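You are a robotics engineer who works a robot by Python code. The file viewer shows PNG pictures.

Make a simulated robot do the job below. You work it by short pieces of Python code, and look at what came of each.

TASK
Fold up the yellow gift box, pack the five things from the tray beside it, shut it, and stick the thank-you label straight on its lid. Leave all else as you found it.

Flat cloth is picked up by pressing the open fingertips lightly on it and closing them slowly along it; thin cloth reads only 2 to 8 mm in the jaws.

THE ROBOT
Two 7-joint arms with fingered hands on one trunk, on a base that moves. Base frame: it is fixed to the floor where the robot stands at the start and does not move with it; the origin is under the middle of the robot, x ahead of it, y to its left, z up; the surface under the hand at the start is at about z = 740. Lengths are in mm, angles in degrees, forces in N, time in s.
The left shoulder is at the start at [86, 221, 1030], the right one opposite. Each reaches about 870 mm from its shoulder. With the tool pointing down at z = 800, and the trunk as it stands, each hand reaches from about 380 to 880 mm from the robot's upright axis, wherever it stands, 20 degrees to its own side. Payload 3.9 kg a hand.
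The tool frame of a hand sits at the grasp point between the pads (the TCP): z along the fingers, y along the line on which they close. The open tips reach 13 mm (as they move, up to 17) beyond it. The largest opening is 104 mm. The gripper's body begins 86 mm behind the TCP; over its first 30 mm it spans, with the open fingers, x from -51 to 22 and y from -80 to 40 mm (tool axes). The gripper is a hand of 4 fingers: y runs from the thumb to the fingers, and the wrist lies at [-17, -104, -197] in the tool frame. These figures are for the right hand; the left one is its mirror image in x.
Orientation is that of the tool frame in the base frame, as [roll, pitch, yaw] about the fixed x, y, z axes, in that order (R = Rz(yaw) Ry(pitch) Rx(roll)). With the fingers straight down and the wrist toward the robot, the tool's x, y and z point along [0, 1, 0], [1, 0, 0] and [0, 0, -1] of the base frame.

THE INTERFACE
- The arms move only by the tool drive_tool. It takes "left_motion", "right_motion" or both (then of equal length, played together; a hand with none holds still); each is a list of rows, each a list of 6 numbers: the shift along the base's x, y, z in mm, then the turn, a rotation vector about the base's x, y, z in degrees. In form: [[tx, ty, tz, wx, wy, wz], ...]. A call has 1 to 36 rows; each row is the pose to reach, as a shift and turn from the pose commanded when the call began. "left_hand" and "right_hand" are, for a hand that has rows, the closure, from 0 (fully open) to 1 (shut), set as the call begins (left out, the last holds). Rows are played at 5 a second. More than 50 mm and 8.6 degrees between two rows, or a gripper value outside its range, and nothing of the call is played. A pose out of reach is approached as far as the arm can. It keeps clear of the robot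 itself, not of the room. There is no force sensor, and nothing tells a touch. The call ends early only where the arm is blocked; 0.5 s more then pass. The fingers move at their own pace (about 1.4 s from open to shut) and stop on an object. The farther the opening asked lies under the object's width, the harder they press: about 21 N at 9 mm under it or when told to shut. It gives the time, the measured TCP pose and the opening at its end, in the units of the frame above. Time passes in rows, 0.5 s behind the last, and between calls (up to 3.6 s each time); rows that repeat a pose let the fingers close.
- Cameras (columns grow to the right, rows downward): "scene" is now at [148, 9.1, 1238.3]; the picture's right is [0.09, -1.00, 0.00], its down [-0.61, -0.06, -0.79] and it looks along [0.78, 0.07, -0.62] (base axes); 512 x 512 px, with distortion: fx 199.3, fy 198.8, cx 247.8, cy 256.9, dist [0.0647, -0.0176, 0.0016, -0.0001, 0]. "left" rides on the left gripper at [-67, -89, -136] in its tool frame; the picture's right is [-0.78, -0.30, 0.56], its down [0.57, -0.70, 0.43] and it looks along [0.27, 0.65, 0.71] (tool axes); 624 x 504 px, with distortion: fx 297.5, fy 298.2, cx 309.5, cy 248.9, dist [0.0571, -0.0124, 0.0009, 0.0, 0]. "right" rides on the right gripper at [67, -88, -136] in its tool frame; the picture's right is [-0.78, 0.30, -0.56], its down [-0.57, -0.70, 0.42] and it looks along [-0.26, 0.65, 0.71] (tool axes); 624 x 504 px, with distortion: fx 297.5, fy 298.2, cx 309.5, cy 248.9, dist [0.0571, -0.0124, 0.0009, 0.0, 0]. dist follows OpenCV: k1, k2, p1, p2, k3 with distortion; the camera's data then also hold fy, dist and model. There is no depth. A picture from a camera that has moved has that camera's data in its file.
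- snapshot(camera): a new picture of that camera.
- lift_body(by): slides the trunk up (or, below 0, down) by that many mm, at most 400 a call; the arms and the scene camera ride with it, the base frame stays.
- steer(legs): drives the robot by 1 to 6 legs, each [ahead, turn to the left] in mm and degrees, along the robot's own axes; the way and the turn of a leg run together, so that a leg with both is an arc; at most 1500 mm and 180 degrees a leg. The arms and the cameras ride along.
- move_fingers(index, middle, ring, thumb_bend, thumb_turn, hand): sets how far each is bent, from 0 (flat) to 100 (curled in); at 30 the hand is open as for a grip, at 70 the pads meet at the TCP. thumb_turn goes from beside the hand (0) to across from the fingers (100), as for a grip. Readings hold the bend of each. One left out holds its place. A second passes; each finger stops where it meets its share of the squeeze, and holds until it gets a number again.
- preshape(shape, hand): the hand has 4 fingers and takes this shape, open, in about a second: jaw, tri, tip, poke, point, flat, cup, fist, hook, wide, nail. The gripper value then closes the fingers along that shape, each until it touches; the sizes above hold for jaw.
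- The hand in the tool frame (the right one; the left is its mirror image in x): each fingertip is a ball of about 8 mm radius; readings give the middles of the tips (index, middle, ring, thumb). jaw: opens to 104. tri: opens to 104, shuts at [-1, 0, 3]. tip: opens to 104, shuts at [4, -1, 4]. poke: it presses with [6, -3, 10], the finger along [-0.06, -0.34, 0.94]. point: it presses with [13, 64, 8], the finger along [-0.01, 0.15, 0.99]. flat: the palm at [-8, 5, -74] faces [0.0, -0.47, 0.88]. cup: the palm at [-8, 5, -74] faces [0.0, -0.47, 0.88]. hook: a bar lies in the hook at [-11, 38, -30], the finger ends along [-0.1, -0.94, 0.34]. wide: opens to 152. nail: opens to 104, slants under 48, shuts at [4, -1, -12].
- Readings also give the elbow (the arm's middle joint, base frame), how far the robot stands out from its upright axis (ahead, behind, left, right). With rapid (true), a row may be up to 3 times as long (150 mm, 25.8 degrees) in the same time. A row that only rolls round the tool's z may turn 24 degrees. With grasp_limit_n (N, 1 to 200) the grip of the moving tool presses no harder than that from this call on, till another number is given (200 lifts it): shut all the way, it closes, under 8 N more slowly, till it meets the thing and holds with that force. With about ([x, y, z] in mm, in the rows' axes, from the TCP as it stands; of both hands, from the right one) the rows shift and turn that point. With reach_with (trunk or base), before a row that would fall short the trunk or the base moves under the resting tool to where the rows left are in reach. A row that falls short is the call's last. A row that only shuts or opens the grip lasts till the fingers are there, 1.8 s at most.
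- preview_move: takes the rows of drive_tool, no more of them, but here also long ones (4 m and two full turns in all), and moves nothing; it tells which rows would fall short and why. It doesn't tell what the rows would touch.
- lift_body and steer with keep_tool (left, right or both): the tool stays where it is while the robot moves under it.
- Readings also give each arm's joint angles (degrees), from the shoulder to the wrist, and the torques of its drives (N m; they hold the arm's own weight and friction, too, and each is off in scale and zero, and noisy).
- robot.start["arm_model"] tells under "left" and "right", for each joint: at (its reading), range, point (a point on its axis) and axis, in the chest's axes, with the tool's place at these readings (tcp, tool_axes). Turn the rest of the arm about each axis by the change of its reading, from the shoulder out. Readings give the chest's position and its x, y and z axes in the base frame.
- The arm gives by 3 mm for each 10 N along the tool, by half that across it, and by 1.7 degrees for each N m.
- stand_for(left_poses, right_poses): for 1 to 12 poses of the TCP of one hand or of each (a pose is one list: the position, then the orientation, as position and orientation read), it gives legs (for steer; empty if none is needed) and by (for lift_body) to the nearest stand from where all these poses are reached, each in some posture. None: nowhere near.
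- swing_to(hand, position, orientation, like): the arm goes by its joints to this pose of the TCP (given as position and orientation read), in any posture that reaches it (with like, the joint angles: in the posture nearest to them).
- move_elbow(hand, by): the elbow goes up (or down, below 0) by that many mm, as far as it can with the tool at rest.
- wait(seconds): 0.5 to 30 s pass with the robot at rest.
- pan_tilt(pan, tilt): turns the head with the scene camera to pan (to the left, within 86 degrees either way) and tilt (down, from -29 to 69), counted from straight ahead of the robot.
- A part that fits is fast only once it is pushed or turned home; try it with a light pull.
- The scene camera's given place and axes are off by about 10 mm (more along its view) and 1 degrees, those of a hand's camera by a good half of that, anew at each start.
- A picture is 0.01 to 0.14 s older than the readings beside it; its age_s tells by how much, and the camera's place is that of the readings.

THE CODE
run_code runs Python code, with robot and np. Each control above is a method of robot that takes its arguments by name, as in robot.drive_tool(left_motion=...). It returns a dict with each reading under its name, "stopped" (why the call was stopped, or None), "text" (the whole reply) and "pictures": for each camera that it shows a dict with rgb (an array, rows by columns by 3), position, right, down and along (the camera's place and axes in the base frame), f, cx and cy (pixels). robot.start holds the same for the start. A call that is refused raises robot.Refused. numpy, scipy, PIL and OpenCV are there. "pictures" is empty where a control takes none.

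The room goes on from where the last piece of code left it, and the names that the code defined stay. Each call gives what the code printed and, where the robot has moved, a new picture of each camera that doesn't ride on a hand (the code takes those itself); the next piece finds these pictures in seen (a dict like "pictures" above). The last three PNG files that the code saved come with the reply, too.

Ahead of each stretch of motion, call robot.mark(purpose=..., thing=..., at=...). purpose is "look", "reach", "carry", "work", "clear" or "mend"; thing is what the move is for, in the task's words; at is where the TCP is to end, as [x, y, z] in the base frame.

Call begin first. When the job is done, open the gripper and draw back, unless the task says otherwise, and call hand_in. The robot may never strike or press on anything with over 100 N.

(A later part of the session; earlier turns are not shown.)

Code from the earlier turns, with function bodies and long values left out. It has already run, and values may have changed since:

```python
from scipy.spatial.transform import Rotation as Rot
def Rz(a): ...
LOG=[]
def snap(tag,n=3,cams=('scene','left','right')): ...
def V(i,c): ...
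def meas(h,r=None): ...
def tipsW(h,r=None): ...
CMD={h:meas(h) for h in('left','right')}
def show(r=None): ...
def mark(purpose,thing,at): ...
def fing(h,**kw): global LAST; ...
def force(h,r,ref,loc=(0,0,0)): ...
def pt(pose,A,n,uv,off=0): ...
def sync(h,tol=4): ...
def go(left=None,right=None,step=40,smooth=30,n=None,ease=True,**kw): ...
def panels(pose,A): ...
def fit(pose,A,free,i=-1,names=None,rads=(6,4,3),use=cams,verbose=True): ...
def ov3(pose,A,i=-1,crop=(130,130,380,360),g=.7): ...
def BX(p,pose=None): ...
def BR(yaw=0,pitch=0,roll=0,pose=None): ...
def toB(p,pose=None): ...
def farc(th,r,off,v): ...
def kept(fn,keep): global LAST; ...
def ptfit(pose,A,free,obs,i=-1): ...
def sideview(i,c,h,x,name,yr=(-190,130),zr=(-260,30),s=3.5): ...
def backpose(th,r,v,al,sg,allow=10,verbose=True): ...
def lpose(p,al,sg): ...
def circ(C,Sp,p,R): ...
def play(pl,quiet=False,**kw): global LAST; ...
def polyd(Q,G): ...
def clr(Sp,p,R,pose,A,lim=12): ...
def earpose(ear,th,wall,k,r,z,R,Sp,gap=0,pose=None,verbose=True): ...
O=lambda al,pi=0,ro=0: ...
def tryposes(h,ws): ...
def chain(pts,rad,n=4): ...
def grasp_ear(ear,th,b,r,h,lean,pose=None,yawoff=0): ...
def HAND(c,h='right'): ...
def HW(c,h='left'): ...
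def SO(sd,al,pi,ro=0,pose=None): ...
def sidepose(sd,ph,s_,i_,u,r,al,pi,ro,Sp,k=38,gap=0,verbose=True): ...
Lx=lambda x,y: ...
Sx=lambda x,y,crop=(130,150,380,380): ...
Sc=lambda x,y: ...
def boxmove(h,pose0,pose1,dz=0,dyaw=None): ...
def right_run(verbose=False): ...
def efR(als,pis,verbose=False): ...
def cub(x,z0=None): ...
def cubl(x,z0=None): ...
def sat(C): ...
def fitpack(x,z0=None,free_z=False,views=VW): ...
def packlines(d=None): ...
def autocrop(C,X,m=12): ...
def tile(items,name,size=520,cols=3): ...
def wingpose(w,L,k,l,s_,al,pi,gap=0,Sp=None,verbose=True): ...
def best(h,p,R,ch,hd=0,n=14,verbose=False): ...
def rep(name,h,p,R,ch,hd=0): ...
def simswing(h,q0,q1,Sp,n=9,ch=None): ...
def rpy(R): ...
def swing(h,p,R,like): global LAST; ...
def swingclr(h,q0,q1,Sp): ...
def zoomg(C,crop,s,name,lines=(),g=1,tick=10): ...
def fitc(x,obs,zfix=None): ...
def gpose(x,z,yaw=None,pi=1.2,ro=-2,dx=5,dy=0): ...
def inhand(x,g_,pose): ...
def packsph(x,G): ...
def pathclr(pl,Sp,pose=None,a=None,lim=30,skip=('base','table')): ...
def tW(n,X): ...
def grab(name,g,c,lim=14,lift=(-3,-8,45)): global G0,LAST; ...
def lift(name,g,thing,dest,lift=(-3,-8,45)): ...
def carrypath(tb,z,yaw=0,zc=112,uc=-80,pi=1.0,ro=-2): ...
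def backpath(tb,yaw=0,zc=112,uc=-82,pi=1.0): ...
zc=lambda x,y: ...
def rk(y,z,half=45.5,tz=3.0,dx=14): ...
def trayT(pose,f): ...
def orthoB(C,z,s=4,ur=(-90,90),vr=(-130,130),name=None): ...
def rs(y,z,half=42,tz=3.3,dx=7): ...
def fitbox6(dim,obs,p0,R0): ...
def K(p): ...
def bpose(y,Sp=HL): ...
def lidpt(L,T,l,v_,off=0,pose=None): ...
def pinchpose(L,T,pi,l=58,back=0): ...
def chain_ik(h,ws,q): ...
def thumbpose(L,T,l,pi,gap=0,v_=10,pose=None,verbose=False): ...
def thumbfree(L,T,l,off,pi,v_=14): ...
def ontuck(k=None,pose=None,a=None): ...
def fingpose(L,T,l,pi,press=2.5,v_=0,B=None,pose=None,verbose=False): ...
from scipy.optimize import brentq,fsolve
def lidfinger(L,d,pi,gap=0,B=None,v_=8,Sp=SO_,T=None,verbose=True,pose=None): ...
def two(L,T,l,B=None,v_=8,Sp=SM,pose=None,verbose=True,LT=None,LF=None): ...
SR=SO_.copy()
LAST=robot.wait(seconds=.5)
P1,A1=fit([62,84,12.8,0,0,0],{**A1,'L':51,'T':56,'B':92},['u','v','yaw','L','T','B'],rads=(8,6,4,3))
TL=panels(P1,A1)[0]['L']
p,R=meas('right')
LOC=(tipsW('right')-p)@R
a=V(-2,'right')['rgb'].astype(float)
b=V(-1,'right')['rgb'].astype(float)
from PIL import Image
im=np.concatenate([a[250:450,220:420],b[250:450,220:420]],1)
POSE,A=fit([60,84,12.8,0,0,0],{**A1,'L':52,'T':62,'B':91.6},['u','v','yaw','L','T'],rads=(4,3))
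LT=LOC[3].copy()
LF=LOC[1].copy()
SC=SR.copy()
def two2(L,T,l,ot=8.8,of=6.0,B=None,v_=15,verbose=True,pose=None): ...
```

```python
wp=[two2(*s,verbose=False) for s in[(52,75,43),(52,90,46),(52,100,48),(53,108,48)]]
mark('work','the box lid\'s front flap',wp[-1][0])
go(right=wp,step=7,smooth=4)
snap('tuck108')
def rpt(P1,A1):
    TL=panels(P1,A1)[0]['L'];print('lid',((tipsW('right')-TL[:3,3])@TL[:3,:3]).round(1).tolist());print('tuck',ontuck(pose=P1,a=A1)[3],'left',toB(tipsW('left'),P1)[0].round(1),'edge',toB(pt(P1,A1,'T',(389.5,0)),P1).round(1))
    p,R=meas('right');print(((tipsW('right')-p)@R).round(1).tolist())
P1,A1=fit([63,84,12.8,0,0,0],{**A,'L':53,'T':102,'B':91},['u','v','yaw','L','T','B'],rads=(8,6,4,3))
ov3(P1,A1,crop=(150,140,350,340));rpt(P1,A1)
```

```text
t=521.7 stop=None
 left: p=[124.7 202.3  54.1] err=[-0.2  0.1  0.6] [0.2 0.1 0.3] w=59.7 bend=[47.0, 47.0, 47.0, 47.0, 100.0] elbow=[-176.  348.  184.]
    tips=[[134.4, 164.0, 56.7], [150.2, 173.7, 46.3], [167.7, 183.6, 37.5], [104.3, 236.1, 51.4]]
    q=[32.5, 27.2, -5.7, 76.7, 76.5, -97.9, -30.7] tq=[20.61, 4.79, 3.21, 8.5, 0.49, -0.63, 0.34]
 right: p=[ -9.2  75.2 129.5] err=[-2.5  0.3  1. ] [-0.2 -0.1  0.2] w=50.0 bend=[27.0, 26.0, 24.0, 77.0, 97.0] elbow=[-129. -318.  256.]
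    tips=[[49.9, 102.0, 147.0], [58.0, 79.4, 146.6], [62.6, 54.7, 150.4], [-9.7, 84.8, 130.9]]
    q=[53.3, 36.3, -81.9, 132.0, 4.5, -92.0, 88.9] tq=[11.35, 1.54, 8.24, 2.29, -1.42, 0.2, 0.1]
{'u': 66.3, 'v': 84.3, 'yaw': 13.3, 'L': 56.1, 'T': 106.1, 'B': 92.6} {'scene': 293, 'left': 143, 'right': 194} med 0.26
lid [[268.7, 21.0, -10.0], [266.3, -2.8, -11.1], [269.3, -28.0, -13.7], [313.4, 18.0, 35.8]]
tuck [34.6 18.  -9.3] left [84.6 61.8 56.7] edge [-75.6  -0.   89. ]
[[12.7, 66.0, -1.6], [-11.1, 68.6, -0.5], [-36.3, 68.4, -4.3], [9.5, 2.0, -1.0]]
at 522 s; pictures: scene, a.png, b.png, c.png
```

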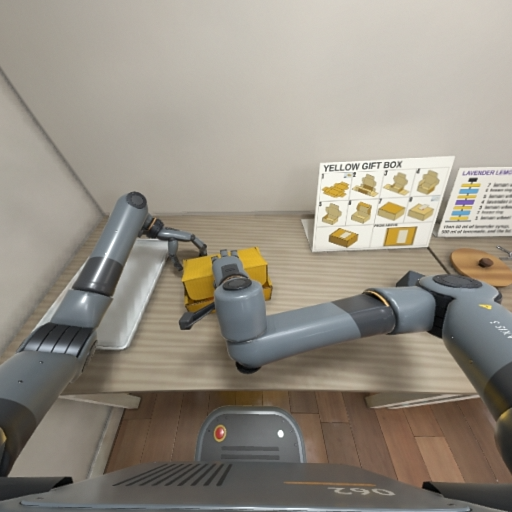

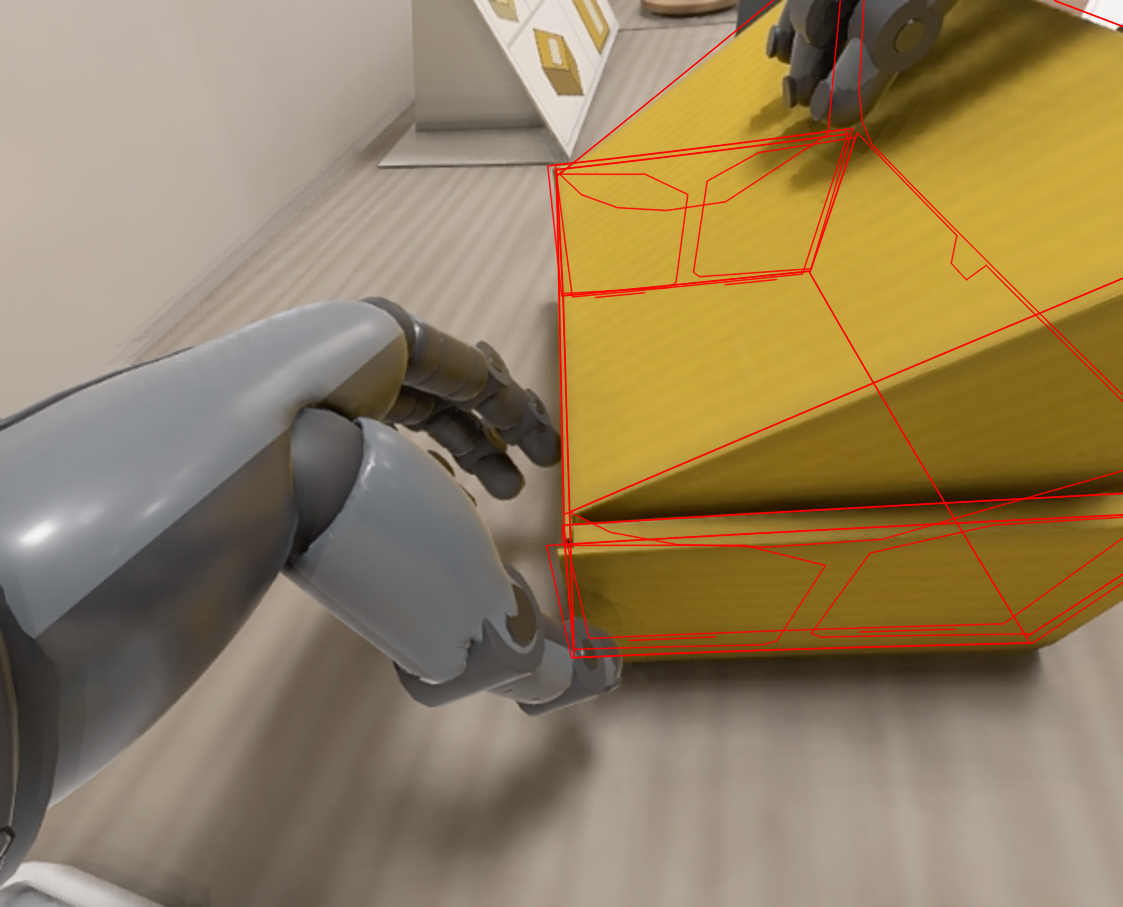

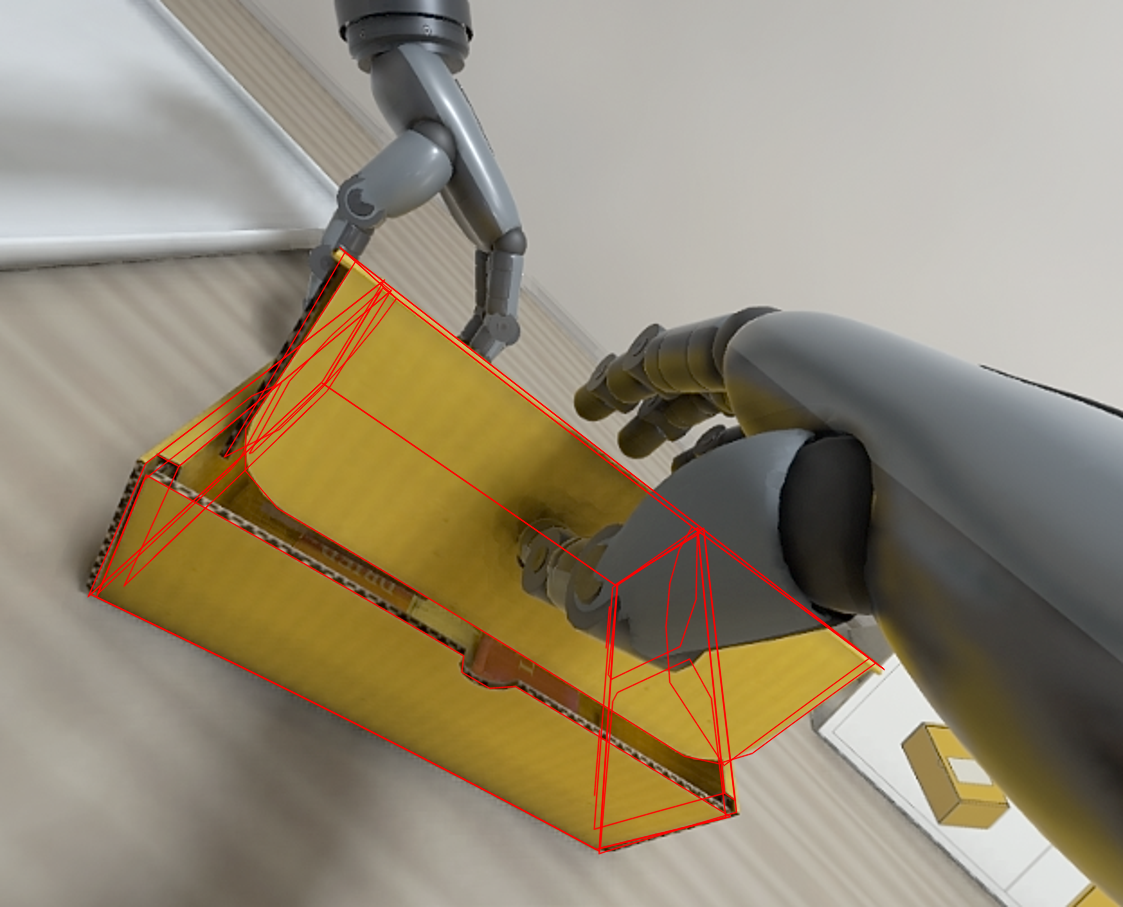

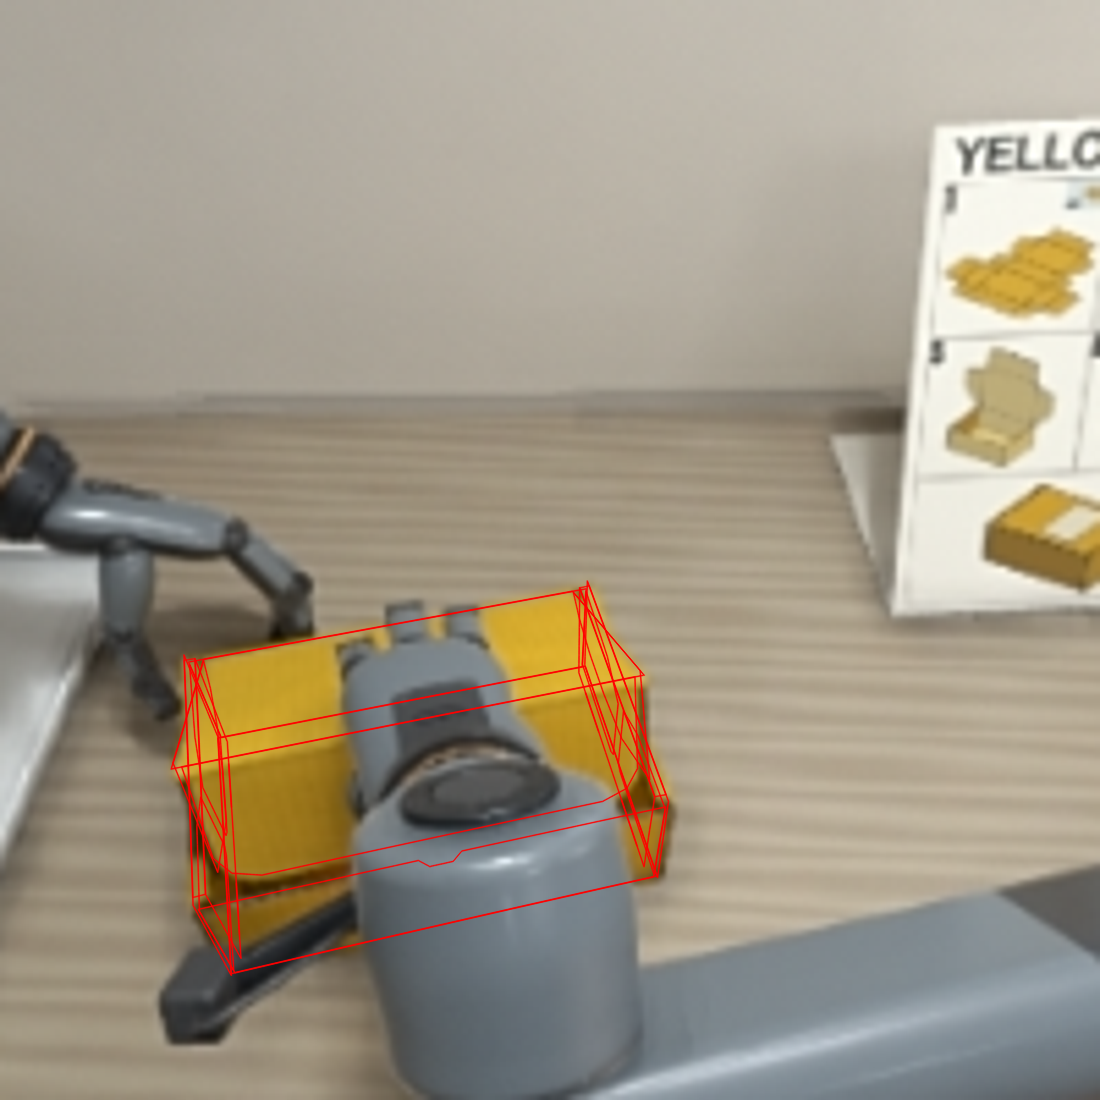

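```python
POSE=list(P1);A=dict(A1)
nB=Rz(POSE[2])@[1,0,0];vB=Rz(POSE[2])@[0,1,0]
HG=pt(POSE,A,'L',(160,0));print(toB(HG))
def abouthinge(p,R,deg,sh=(0,0,0)):
    Q=Rot.from_rotvec(-np.radians(deg)*vB).as_matrix();return HG+Q@(p-HG)+Rz(POSE[2])@np.array(sh,float),Q@R
p0,R0=CMD['right']
wp=[abouthinge(p0,R0,d,(s,0,0)) for d,s in((3,1),(6,1),(9,.5),(12,0))]
print([toB(w[0]).round(1).tolist() for w in wp])
mark('work','the box lid',wp[-1][0])
go(right=wp,step=7,smooth=4)
snap('tuck_in')
P1,A1=fit(POSE,{**A,'L':68,'T':106},['u','v','yaw','L','T','B'],rads=(8,6,4,3))
ov3(P1,A1,crop=(150,140,350,340));rpt(P1,A1)
```

```text
[75.83221076 -0.         82.01639958]
[[-74.5, 7.7, 120.7], [-76.3, 7.7, 112.7], [-78.2, 7.7, 104.7], [-79.7, 7.7, 96.6]]
t=524.5 stop=None
 left: p=[125.  202.7  54.6] err=[0.  0.5 1.1] [0.1 0.  0.4] w=60.7 bend=[46.0, 47.0, 47.0, 47.0, 100.0] elbow=[-176.  347.  185.]
    tips=[[134.6, 164.7, 56.5], [150.4, 174.1, 46.8], [167.9, 184.0, 38.1], [104.5, 236.5, 51.8]]
    q=[32.5, 27.2, -5.7, 76.7, 76.5, -97.9, -30.7] tq=[20.2, 4.25, 2.91, 8.19, 0.43, -0.65, 0.29]
 right: p=[-15.3  74.6  98. ] err=[-2.3  1.2  1.5] [0.2 0.  0.2] w=49.4 bend=[27.0, 26.0, 24.0, 77.0, 97.0] elbow=[-144. -327.  241.]
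    tips=[[39.0, 100.0, 128.5], [47.1, 77.5, 128.5], [51.0, 52.5, 131.7], [-16.1, 84.1, 99.8]]
    q=[50.0, 37.0, -93.3, 128.0, -17.9, -88.6, 97.4] tq=[9.67, 1.94, 7.61, 3.22, -1.29, -0.06, 0.16]
{'u': 66.0, 'v': 85.2, 'yaw': 13.4, 'L': 68.8, 'T': 105.6, 'B': 91.8} {'scene': 313, 'left': 159, 'right': 170} med 0.31
lid [[269.5, 20.7, -10.6], [267.0, -3.1, -11.6], [270.0, -28.3, -13.9], [314.1, 18.0, 35.4]]
tuck [34.  18.  -9.6] left [85.2 61.4 56.5] edge [-73.3   0.   57.8]
[[12.7, 66.0, -1.6], [-11.1, 68.6, -0.5], [-36.3, 68.4, -4.3], [9.5, 2.0, -1.0]]
at 525 s; pictures: scene, a.png, b.png, c.png
```

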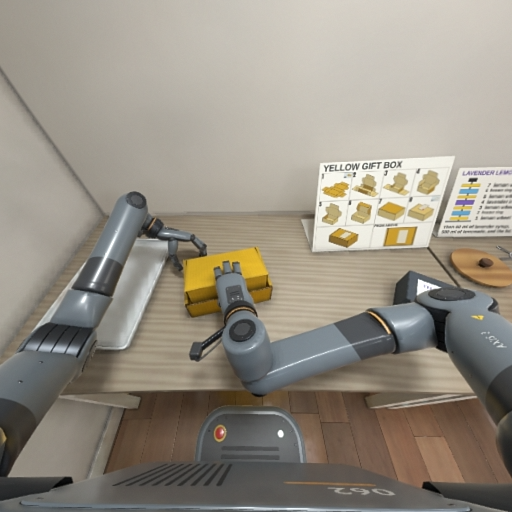

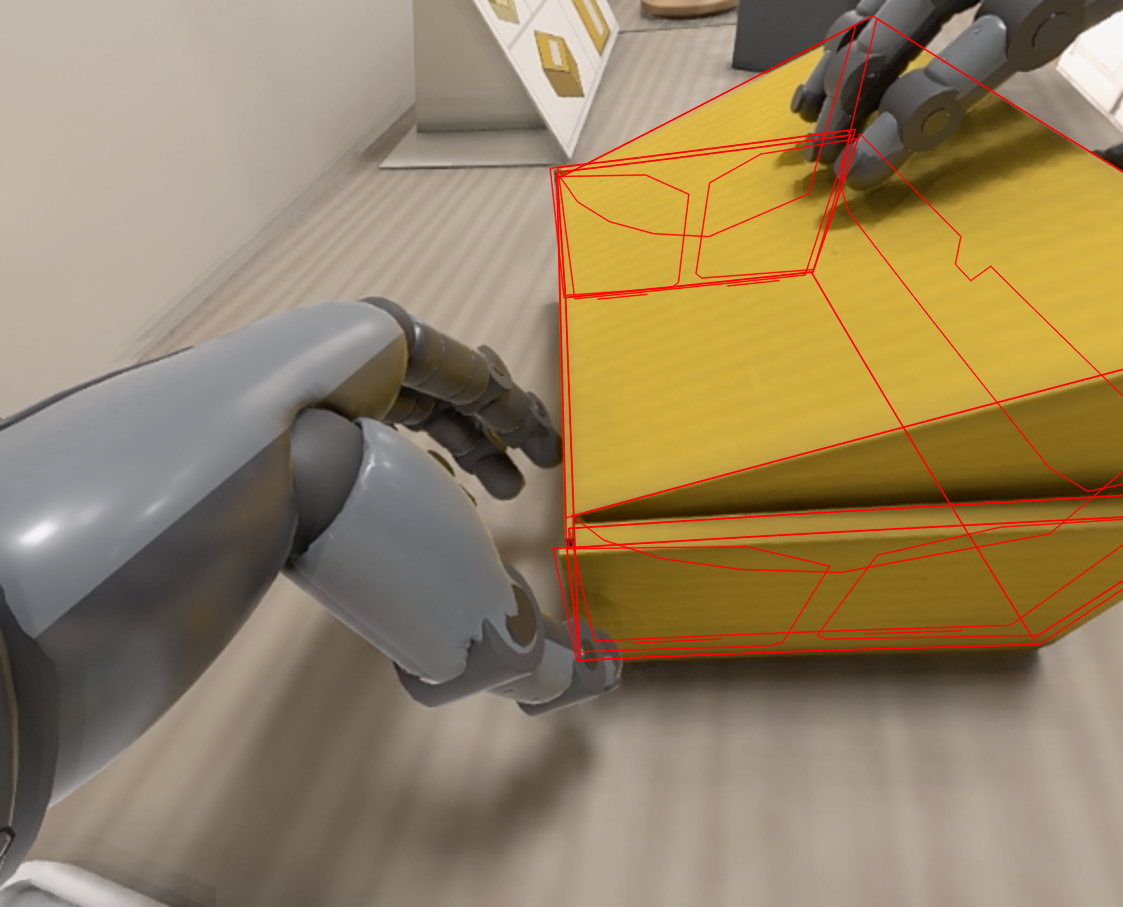

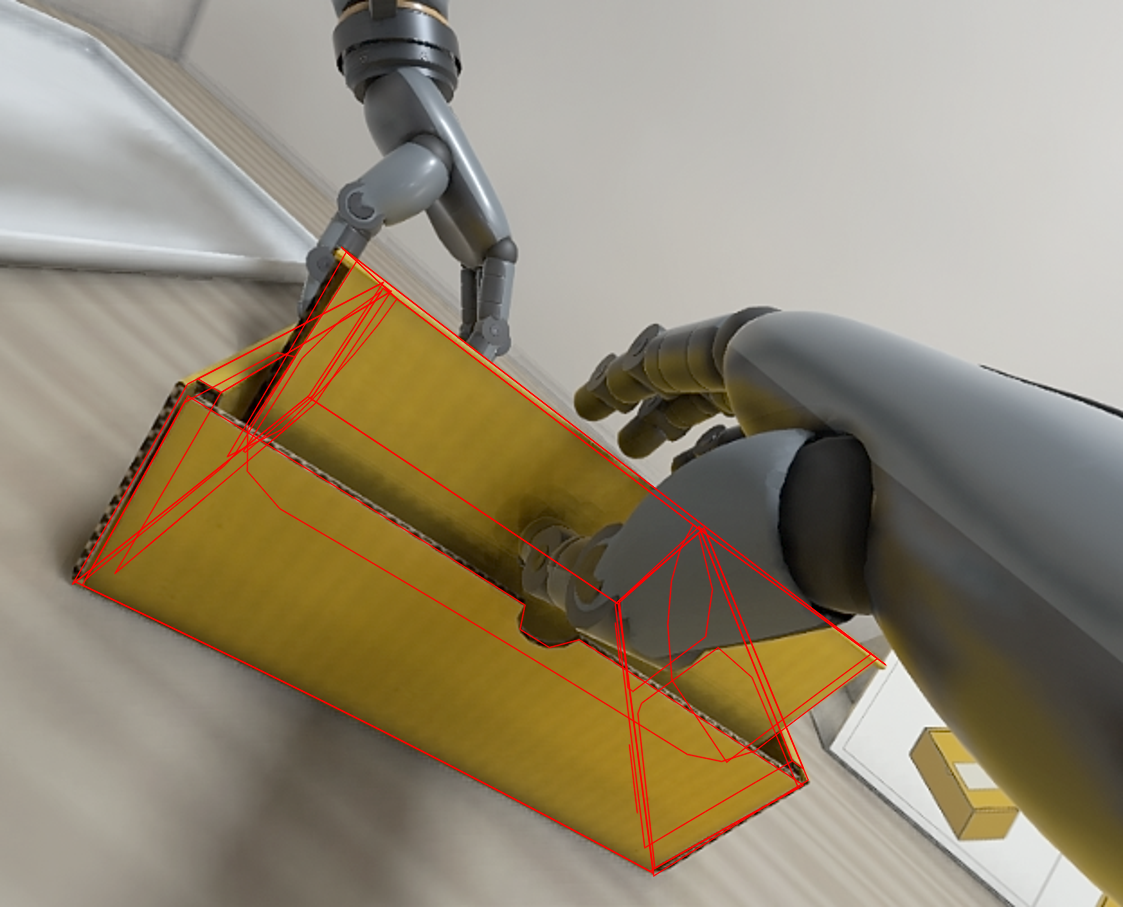

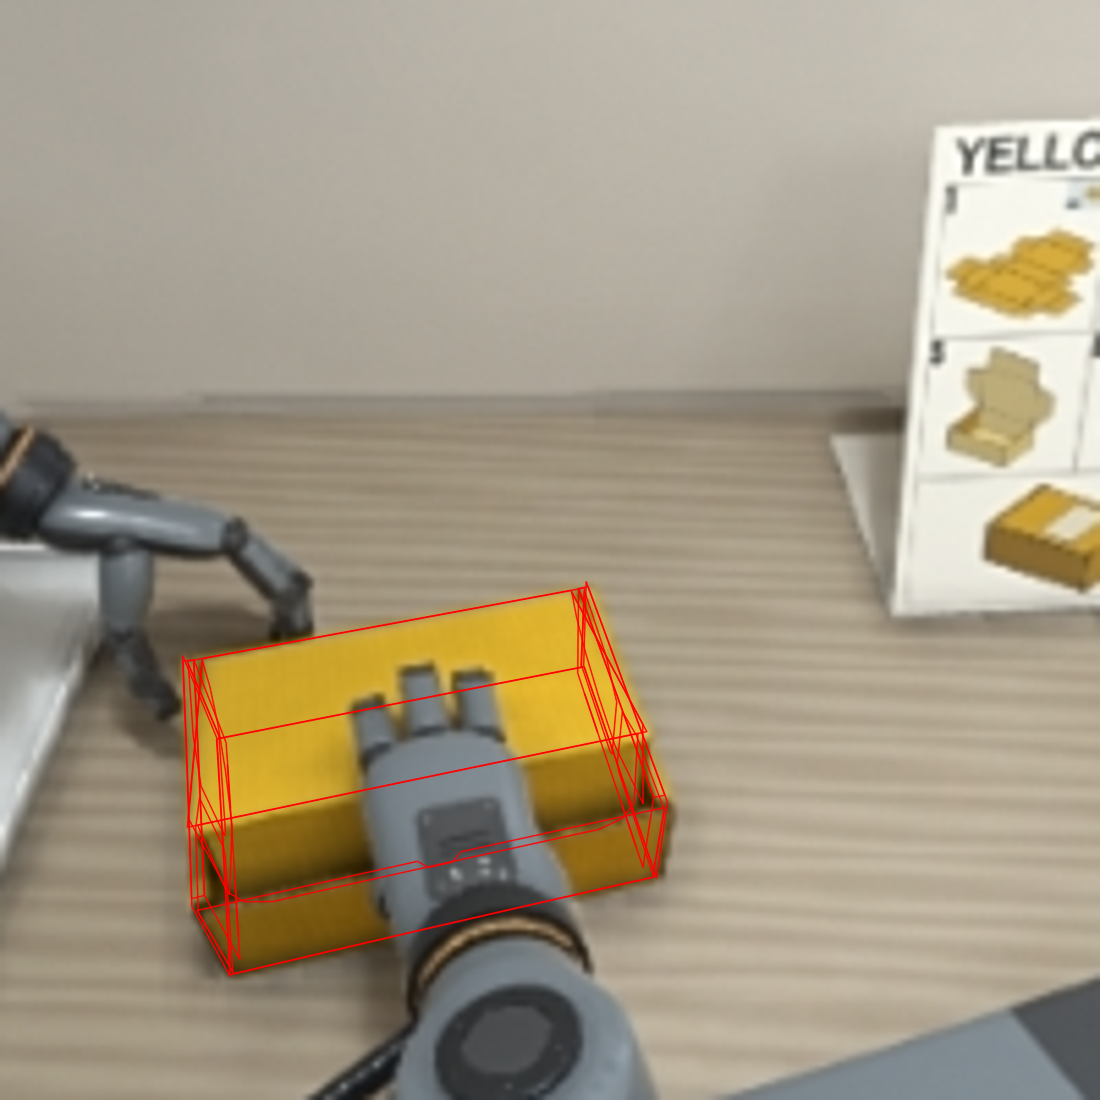

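```python
POSE=list(P1);A=dict(A1)
for k,l in zip((12,25,38),[[12.7,67,-1.6],[-11.1,68.6,-0.5],[-36.3,68.4,-4.3]]):SR[k,:3]=l
wp=[lidfinger(L,47,pi,gap=g,Sp=SR,T=T,v_=8) for L,pi,g,T in[(69.5,21,.5,100),(72,17,0,98),(78,15,-1,95),(84,14,-1,92),(88.2,13,-1,90)]]
print(toB(CMD['right'][0]).round())
mark('work','the box lid',wp[-1][0])
go(right=wp,step=6,smooth=4,right_hand=.2)
snap('lid_down')
P1,A1=fit(POSE,{**A,'L':87,'T':90},['u','v','yaw','L','B'],rads=(8,6,4,3),names=['base','F','B','L','oL','oR'])
ov3(P1,A1,crop=(150,190,330,370));rpt(P1,A1);print(force('right',LAST,LOG[-2]['r'],loc=(0,68,0)))
```

```text
(69.5, 47, 21) [-85.   8. 101.] thumb l,off 63 73 {'L': (12, 0.3)}
(72, 47, 17) [-88.   8. 101.] thumb l,off 52 78 {'L': (25, 0.0)}
(78, 47, 15) [-93.   8.  91.] thumb l,off 39 83 {'L': (25, -1.0)}
(84, 47, 14) [-96.   8.  82.] thumb l,off 28 86 {'L': (25, -1.0)}
(88.2, 47, 13) [-97.   8.  75.] thumb l,off 19 88 {'L': (25, -1.0)}
[-80.   7.  97.]
t=528.2 stop=None
 left: p=[124.4 202.   54. ] err=[-0.5 -0.2  0.5] [0.1 0.  0.1] w=60.7 bend=[47.0, 47.0, 47.0, 47.0, 100.0] elbow=[-177.  347.  185.]
    tips=[[133.8, 164.0, 55.9], [149.7, 173.3, 46.2], [167.3, 183.2, 37.5], [104.1, 236.0, 51.2]]
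    q=[32.6, 27.2, -5.7, 76.7, 76.6, -98.1, -30.8] tq=[21.56, 5.42, 3.85, 7.94, 0.13, 0.14, 0.28]
 right: p=[-30.   70.3  76.3] err=[ 0.  -0.4  1.4] [ 0.2 -0.3  0.3] w=122.0 bend=[25.0, 25.0, 24.0, 0.0, 97.0] elbow=[-143. -328.  235.]
    tips=[[30.8, 99.4, 93.8], [38.3, 75.8, 94.2], [41.1, 51.1, 96.7], [-96.1, 54.1, 64.8]]
    q=[49.4, 37.0, -89.1, 129.7, -3.1, -88.1, 92.8] tq=[8.71, 0.81, 6.13, 4.1, -0.86, 0.04, 0.06]
{'u': 61.7, 'v': 84.0, 'yaw': 13.8, 'L': 85.4, 'B': 91.8} {'scene': 214, 'left': 188, 'right': 108} med 0.21
lid [[263.7, 22.4, -6.7], [262.1, -2.3, -7.2], [265.3, -27.0, -9.6], [396.1, 8.8, 28.8]]
tuck [ 28.8   8.8 -82.1] left [89.2 60.5 55.9] edge [-80.6  -0.   14.1]
[[13.9, 68.2, -1.8], [-10.8, 69.9, -1.9], [-35.5, 67.5, -5.1], [0.0, -68.9, -4.4]]
[4.  0.9 0.1]
at 528 s; pictures: scene, a.png, b.png, c.png
```

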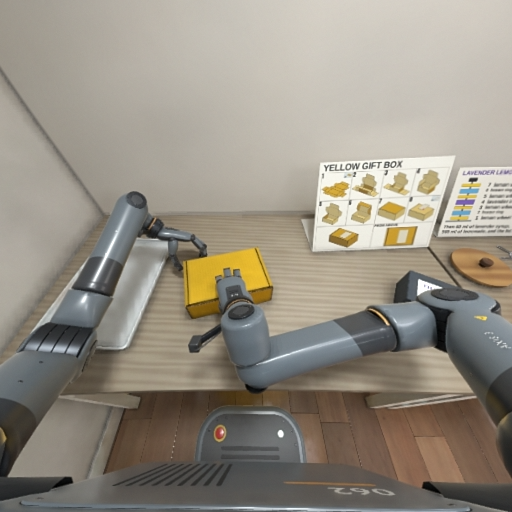

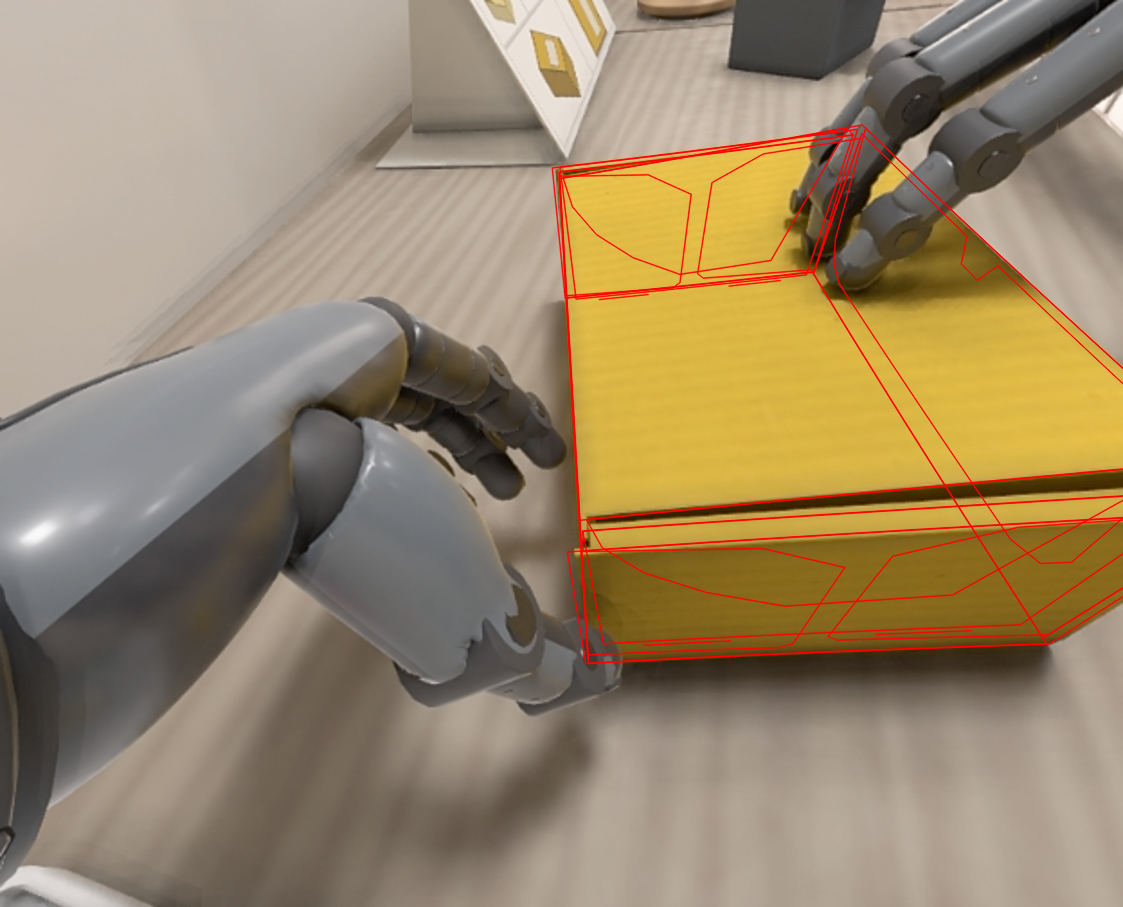

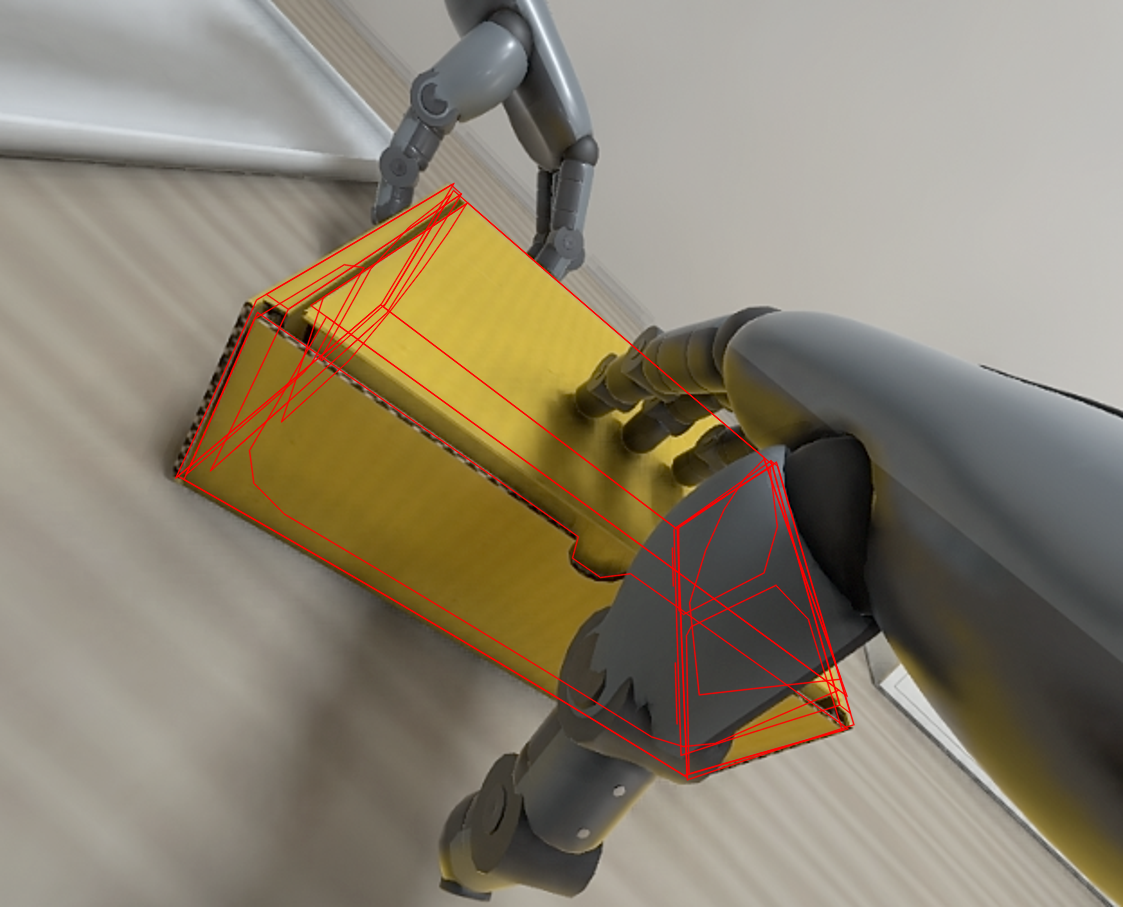

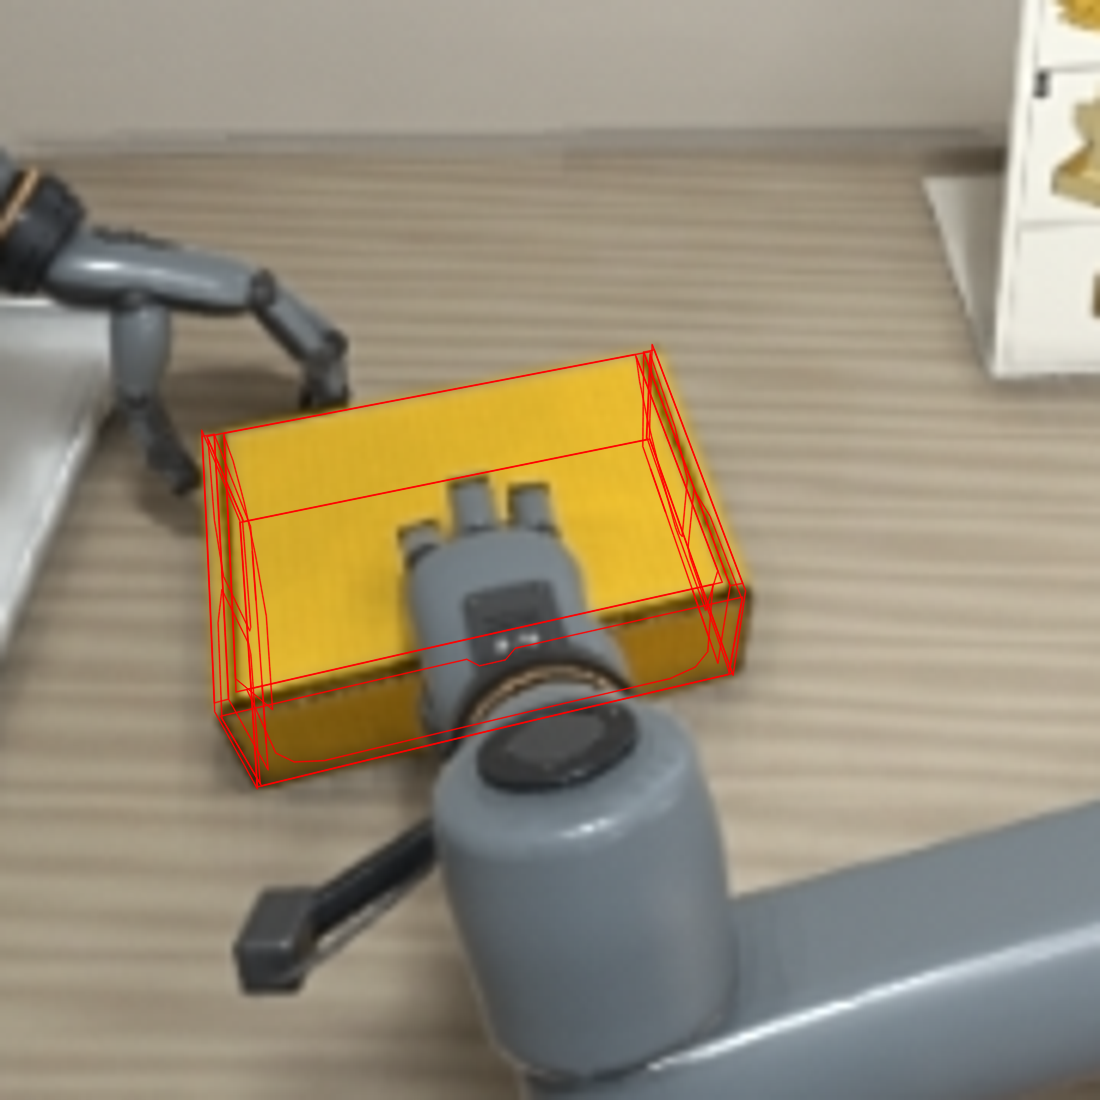

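```python
POSE=list(P1);A=dict(A1);REF=LAST
p0,R0=CMD['right'];tgt=p0+[0,0,-8]
mark('work','the box lid',tgt)
go(right=[(tgt,R0)],n=3,ease=False)
snap('lid_home')
P1,A1=fit(POSE,{**A,'L':89,'T':88},['u','v','yaw','L','B'],rads=(6,4,3),names=['base','F','B','L','oL','oR'])
ov3(P1,A1,crop=(150,190,330,370));rpt(P1,A1);print(force('right',LAST,REF,loc=(0,68,0)))
```

```text
t=529.2 stop=None
 left: p=[124.4 202.   53.9] err=[-0.5 -0.2  0.4] [0.1 0.  0.1] w=60.7 bend=[47.0, 47.0, 47.0, 47.0, 100.0] elbow=[-176.  347.  187.]
    tips=[[133.8, 164.0, 55.8], [149.7, 173.3, 46.1], [167.3, 183.2, 37.4], [104.1, 236.0, 51.1]]
    q=[32.6, 27.2, -5.7, 76.7, 76.6, -98.1, -30.8] tq=[20.97, 4.93, 3.84, 8.0, 0.13, 0.13, 0.3]
 right: p=[-29.7  70.2  68.8] err=[ 0.3 -0.4  1.9] [ 0.3 -0.5  0.1] w=122.6 bend=[25.0, 25.0, 24.0, 0.0, 97.0] elbow=[-148. -329.  231.]
    tips=[[31.1, 99.1, 86.7], [36.9, 75.0, 87.7], [41.3, 50.7, 89.5], [-95.8, 54.4, 56.9]]
    q=[48.9, 36.8, -89.8, 128.9, -4.3, -87.6, 93.3] tq=[7.75, 0.2, 5.06, 4.03, -0.46, 0.33, 0.13]
{'u': 61.8, 'v': 83.3, 'yaw': 13.8, 'L': 89.3, 'B': 91.8} {'scene': 222, 'left': 179, 'right': 129} med 0.26
lid [[262.9, 22.7, -6.6], [263.0, -2.1, -7.7], [264.5, -26.7, -9.5], [397.4, 9.6, 20.5]]
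tuck [ 23.3   9.6 -82.6] left [89.2 61.1 55.8] edge [-78.1  -0.    3.5]
[[13.9, 68.2, -1.8], [-10.9, 68.4, -2.9], [-35.5, 67.5, -5.1], [-0.0, -68.9, -4.4]]
[ 0.6 -1.   1.6]
at 529 s; pictures: scene, a.png, b.png, c.png
```

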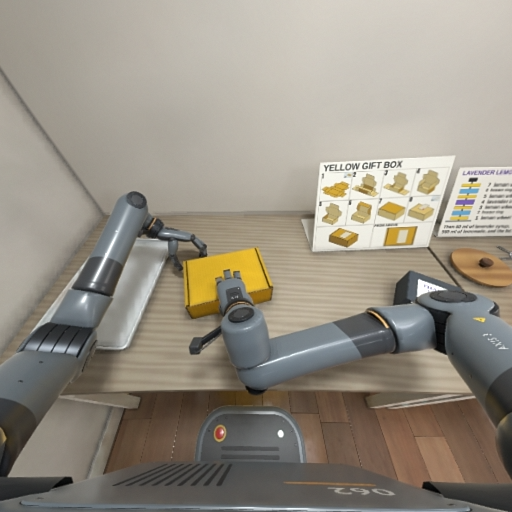

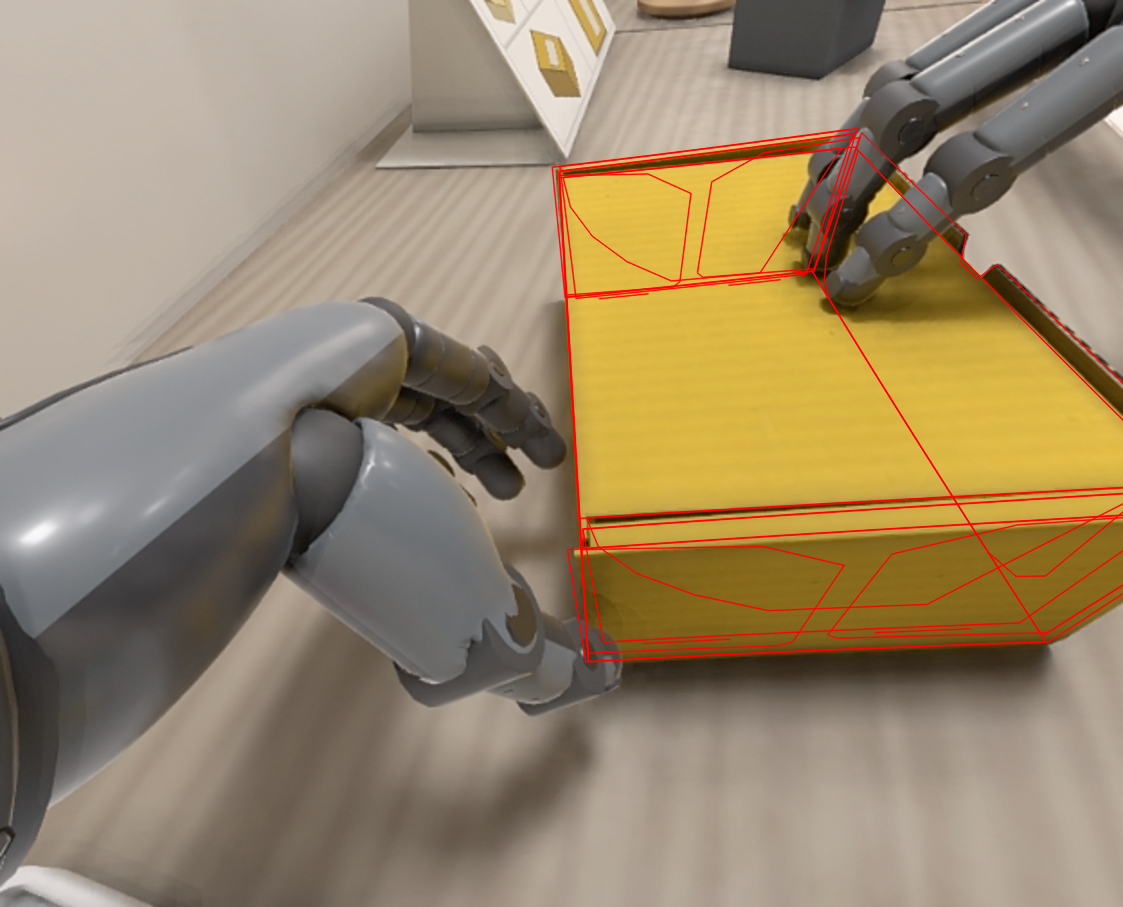

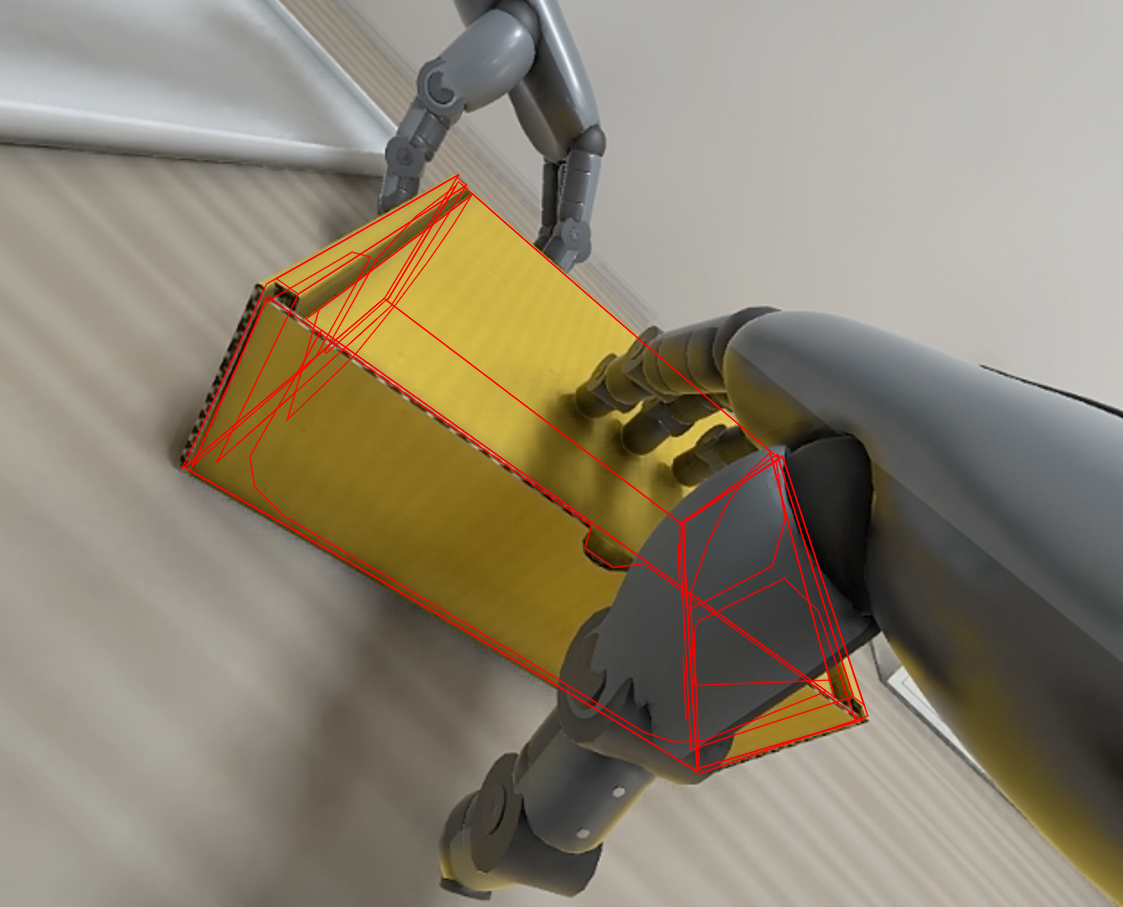

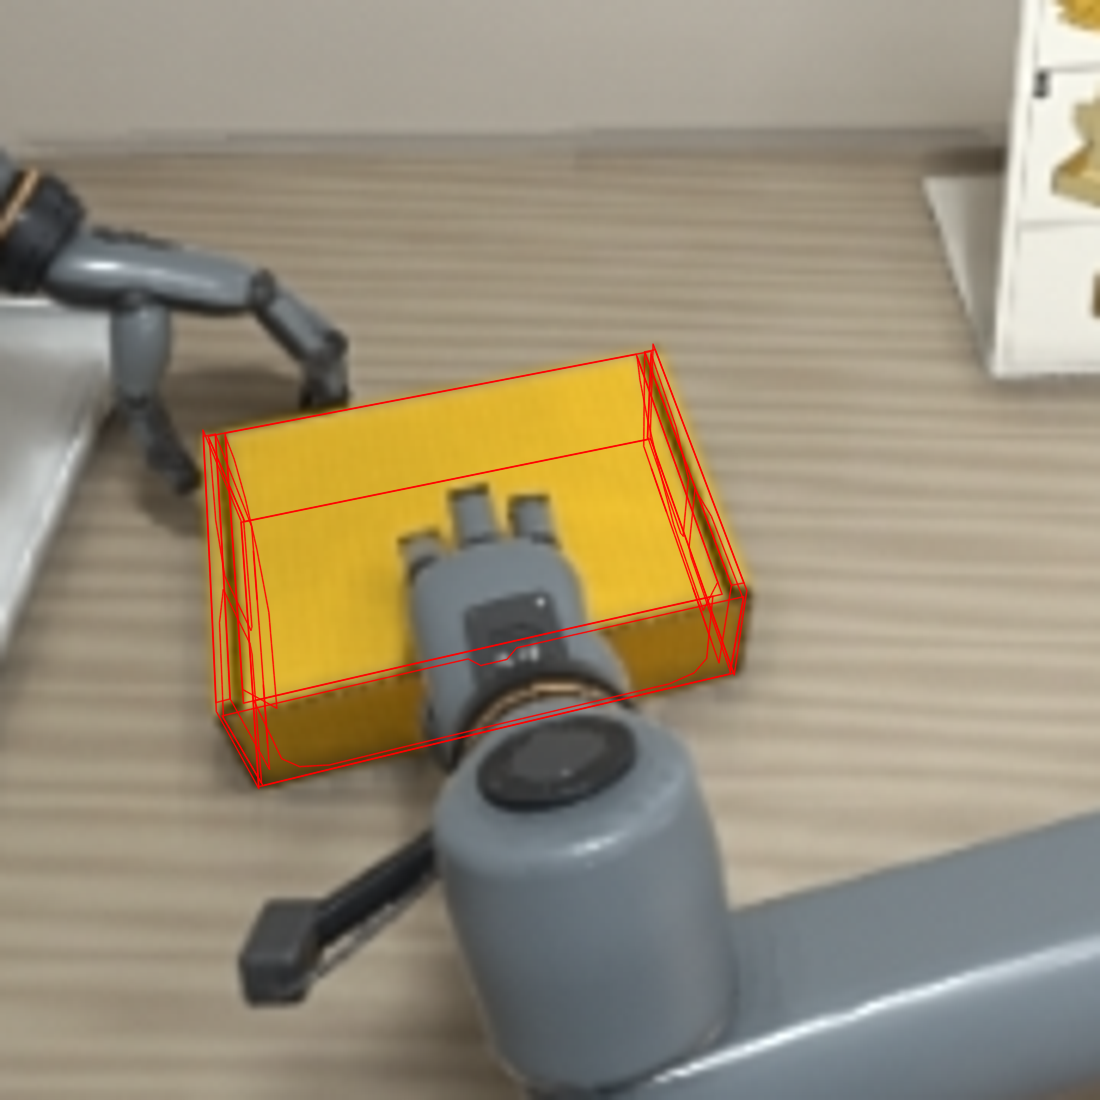

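```python
POSE=list(P1);A=dict(A1);REF=LAST
p0,R0=CMD['right']
mark('work','the box lid',p0+[0,0,-2.5])
go(right=[(p0+[0,0,-2.5],R0)],n=1,quiet=True);print(force('right',LAST,REF,loc=(0,68,0)),meas('right')[0]-CMD['right'][0])
tg=p0+[-3,-1,32]
mark('clear','the box lid',tg)
go(right=[(tg,R0)],n=5)
snap('lid_free')
P1,A1=fit(POSE,{**A,'L':88,'T':88},['u','v','yaw','L','B'],rads=(8,6,4,3),names=['base','F','B','L','oL','oR'])
ov3(P1,A1,crop=(150,190,330,370));rpt(P1,A1)
```

```text
[-0.5 -0.3  2.4] [ 0.02160296 -0.36826412  3.94704081]
t=531.1 stop=None
 left: p=[124.5 202.5  53.9] err=[-0.5  0.3  0.4] [0.  0.1 0.2] w=60.7 bend=[47.0, 47.0, 47.0, 47.0, 100.0] elbow=[-176.  347.  187.]
    tips=[[133.9, 164.5, 55.8], [149.8, 173.8, 46.1], [167.3, 183.7, 37.3], [104.1, 236.4, 51.1]]
    q=[32.6, 27.1, -5.8, 76.6, 76.6, -98.0, -30.9] tq=[20.79, 4.81, 3.84, 8.23, 0.15, 0.09, 0.33]
 right: p=[-32.7  68.6  99.8] err=[ 0.3 -1.   0.9] [-0.1 -0.   0.1] w=121.9 bend=[25.0, 25.0, 24.0, 0.0, 97.0] elbow=[-136. -327.  243.]
    tips=[[28.2, 97.6, 116.9], [35.2, 73.5, 116.3], [38.4, 49.3, 120.0], [-98.9, 52.7, 88.6]]
    q=[50.5, 37.0, -86.9, 132.7, -0.3, -91.3, 91.5] tq=[9.47, 0.39, 7.56, 4.77, -1.58, -0.04, 0.14]
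{'u': 61.3, 'v': 83.8, 'yaw': 13.9, 'L': 89.6, 'B': 91.5} {'scene': 211, 'left': 189, 'right': 130} med 0.39
lid [[265.4, 21.4, -36.9], [264.5, -3.7, -36.3], [267.0, -28.0, -40.1], [400.2, 8.2, -11.3]]
tuck [ -8.3   8.2 -86.5] left [89.9 61.  55.8] edge [-77.7  -0.    3.5]
[[13.9, 68.2, -1.8], [-11.2, 69.1, -0.9], [-35.5, 67.5, -5.1], [0.0, -68.9, -4.4]]
at 531 s; pictures: scene, a.png, b.png, c.png
```

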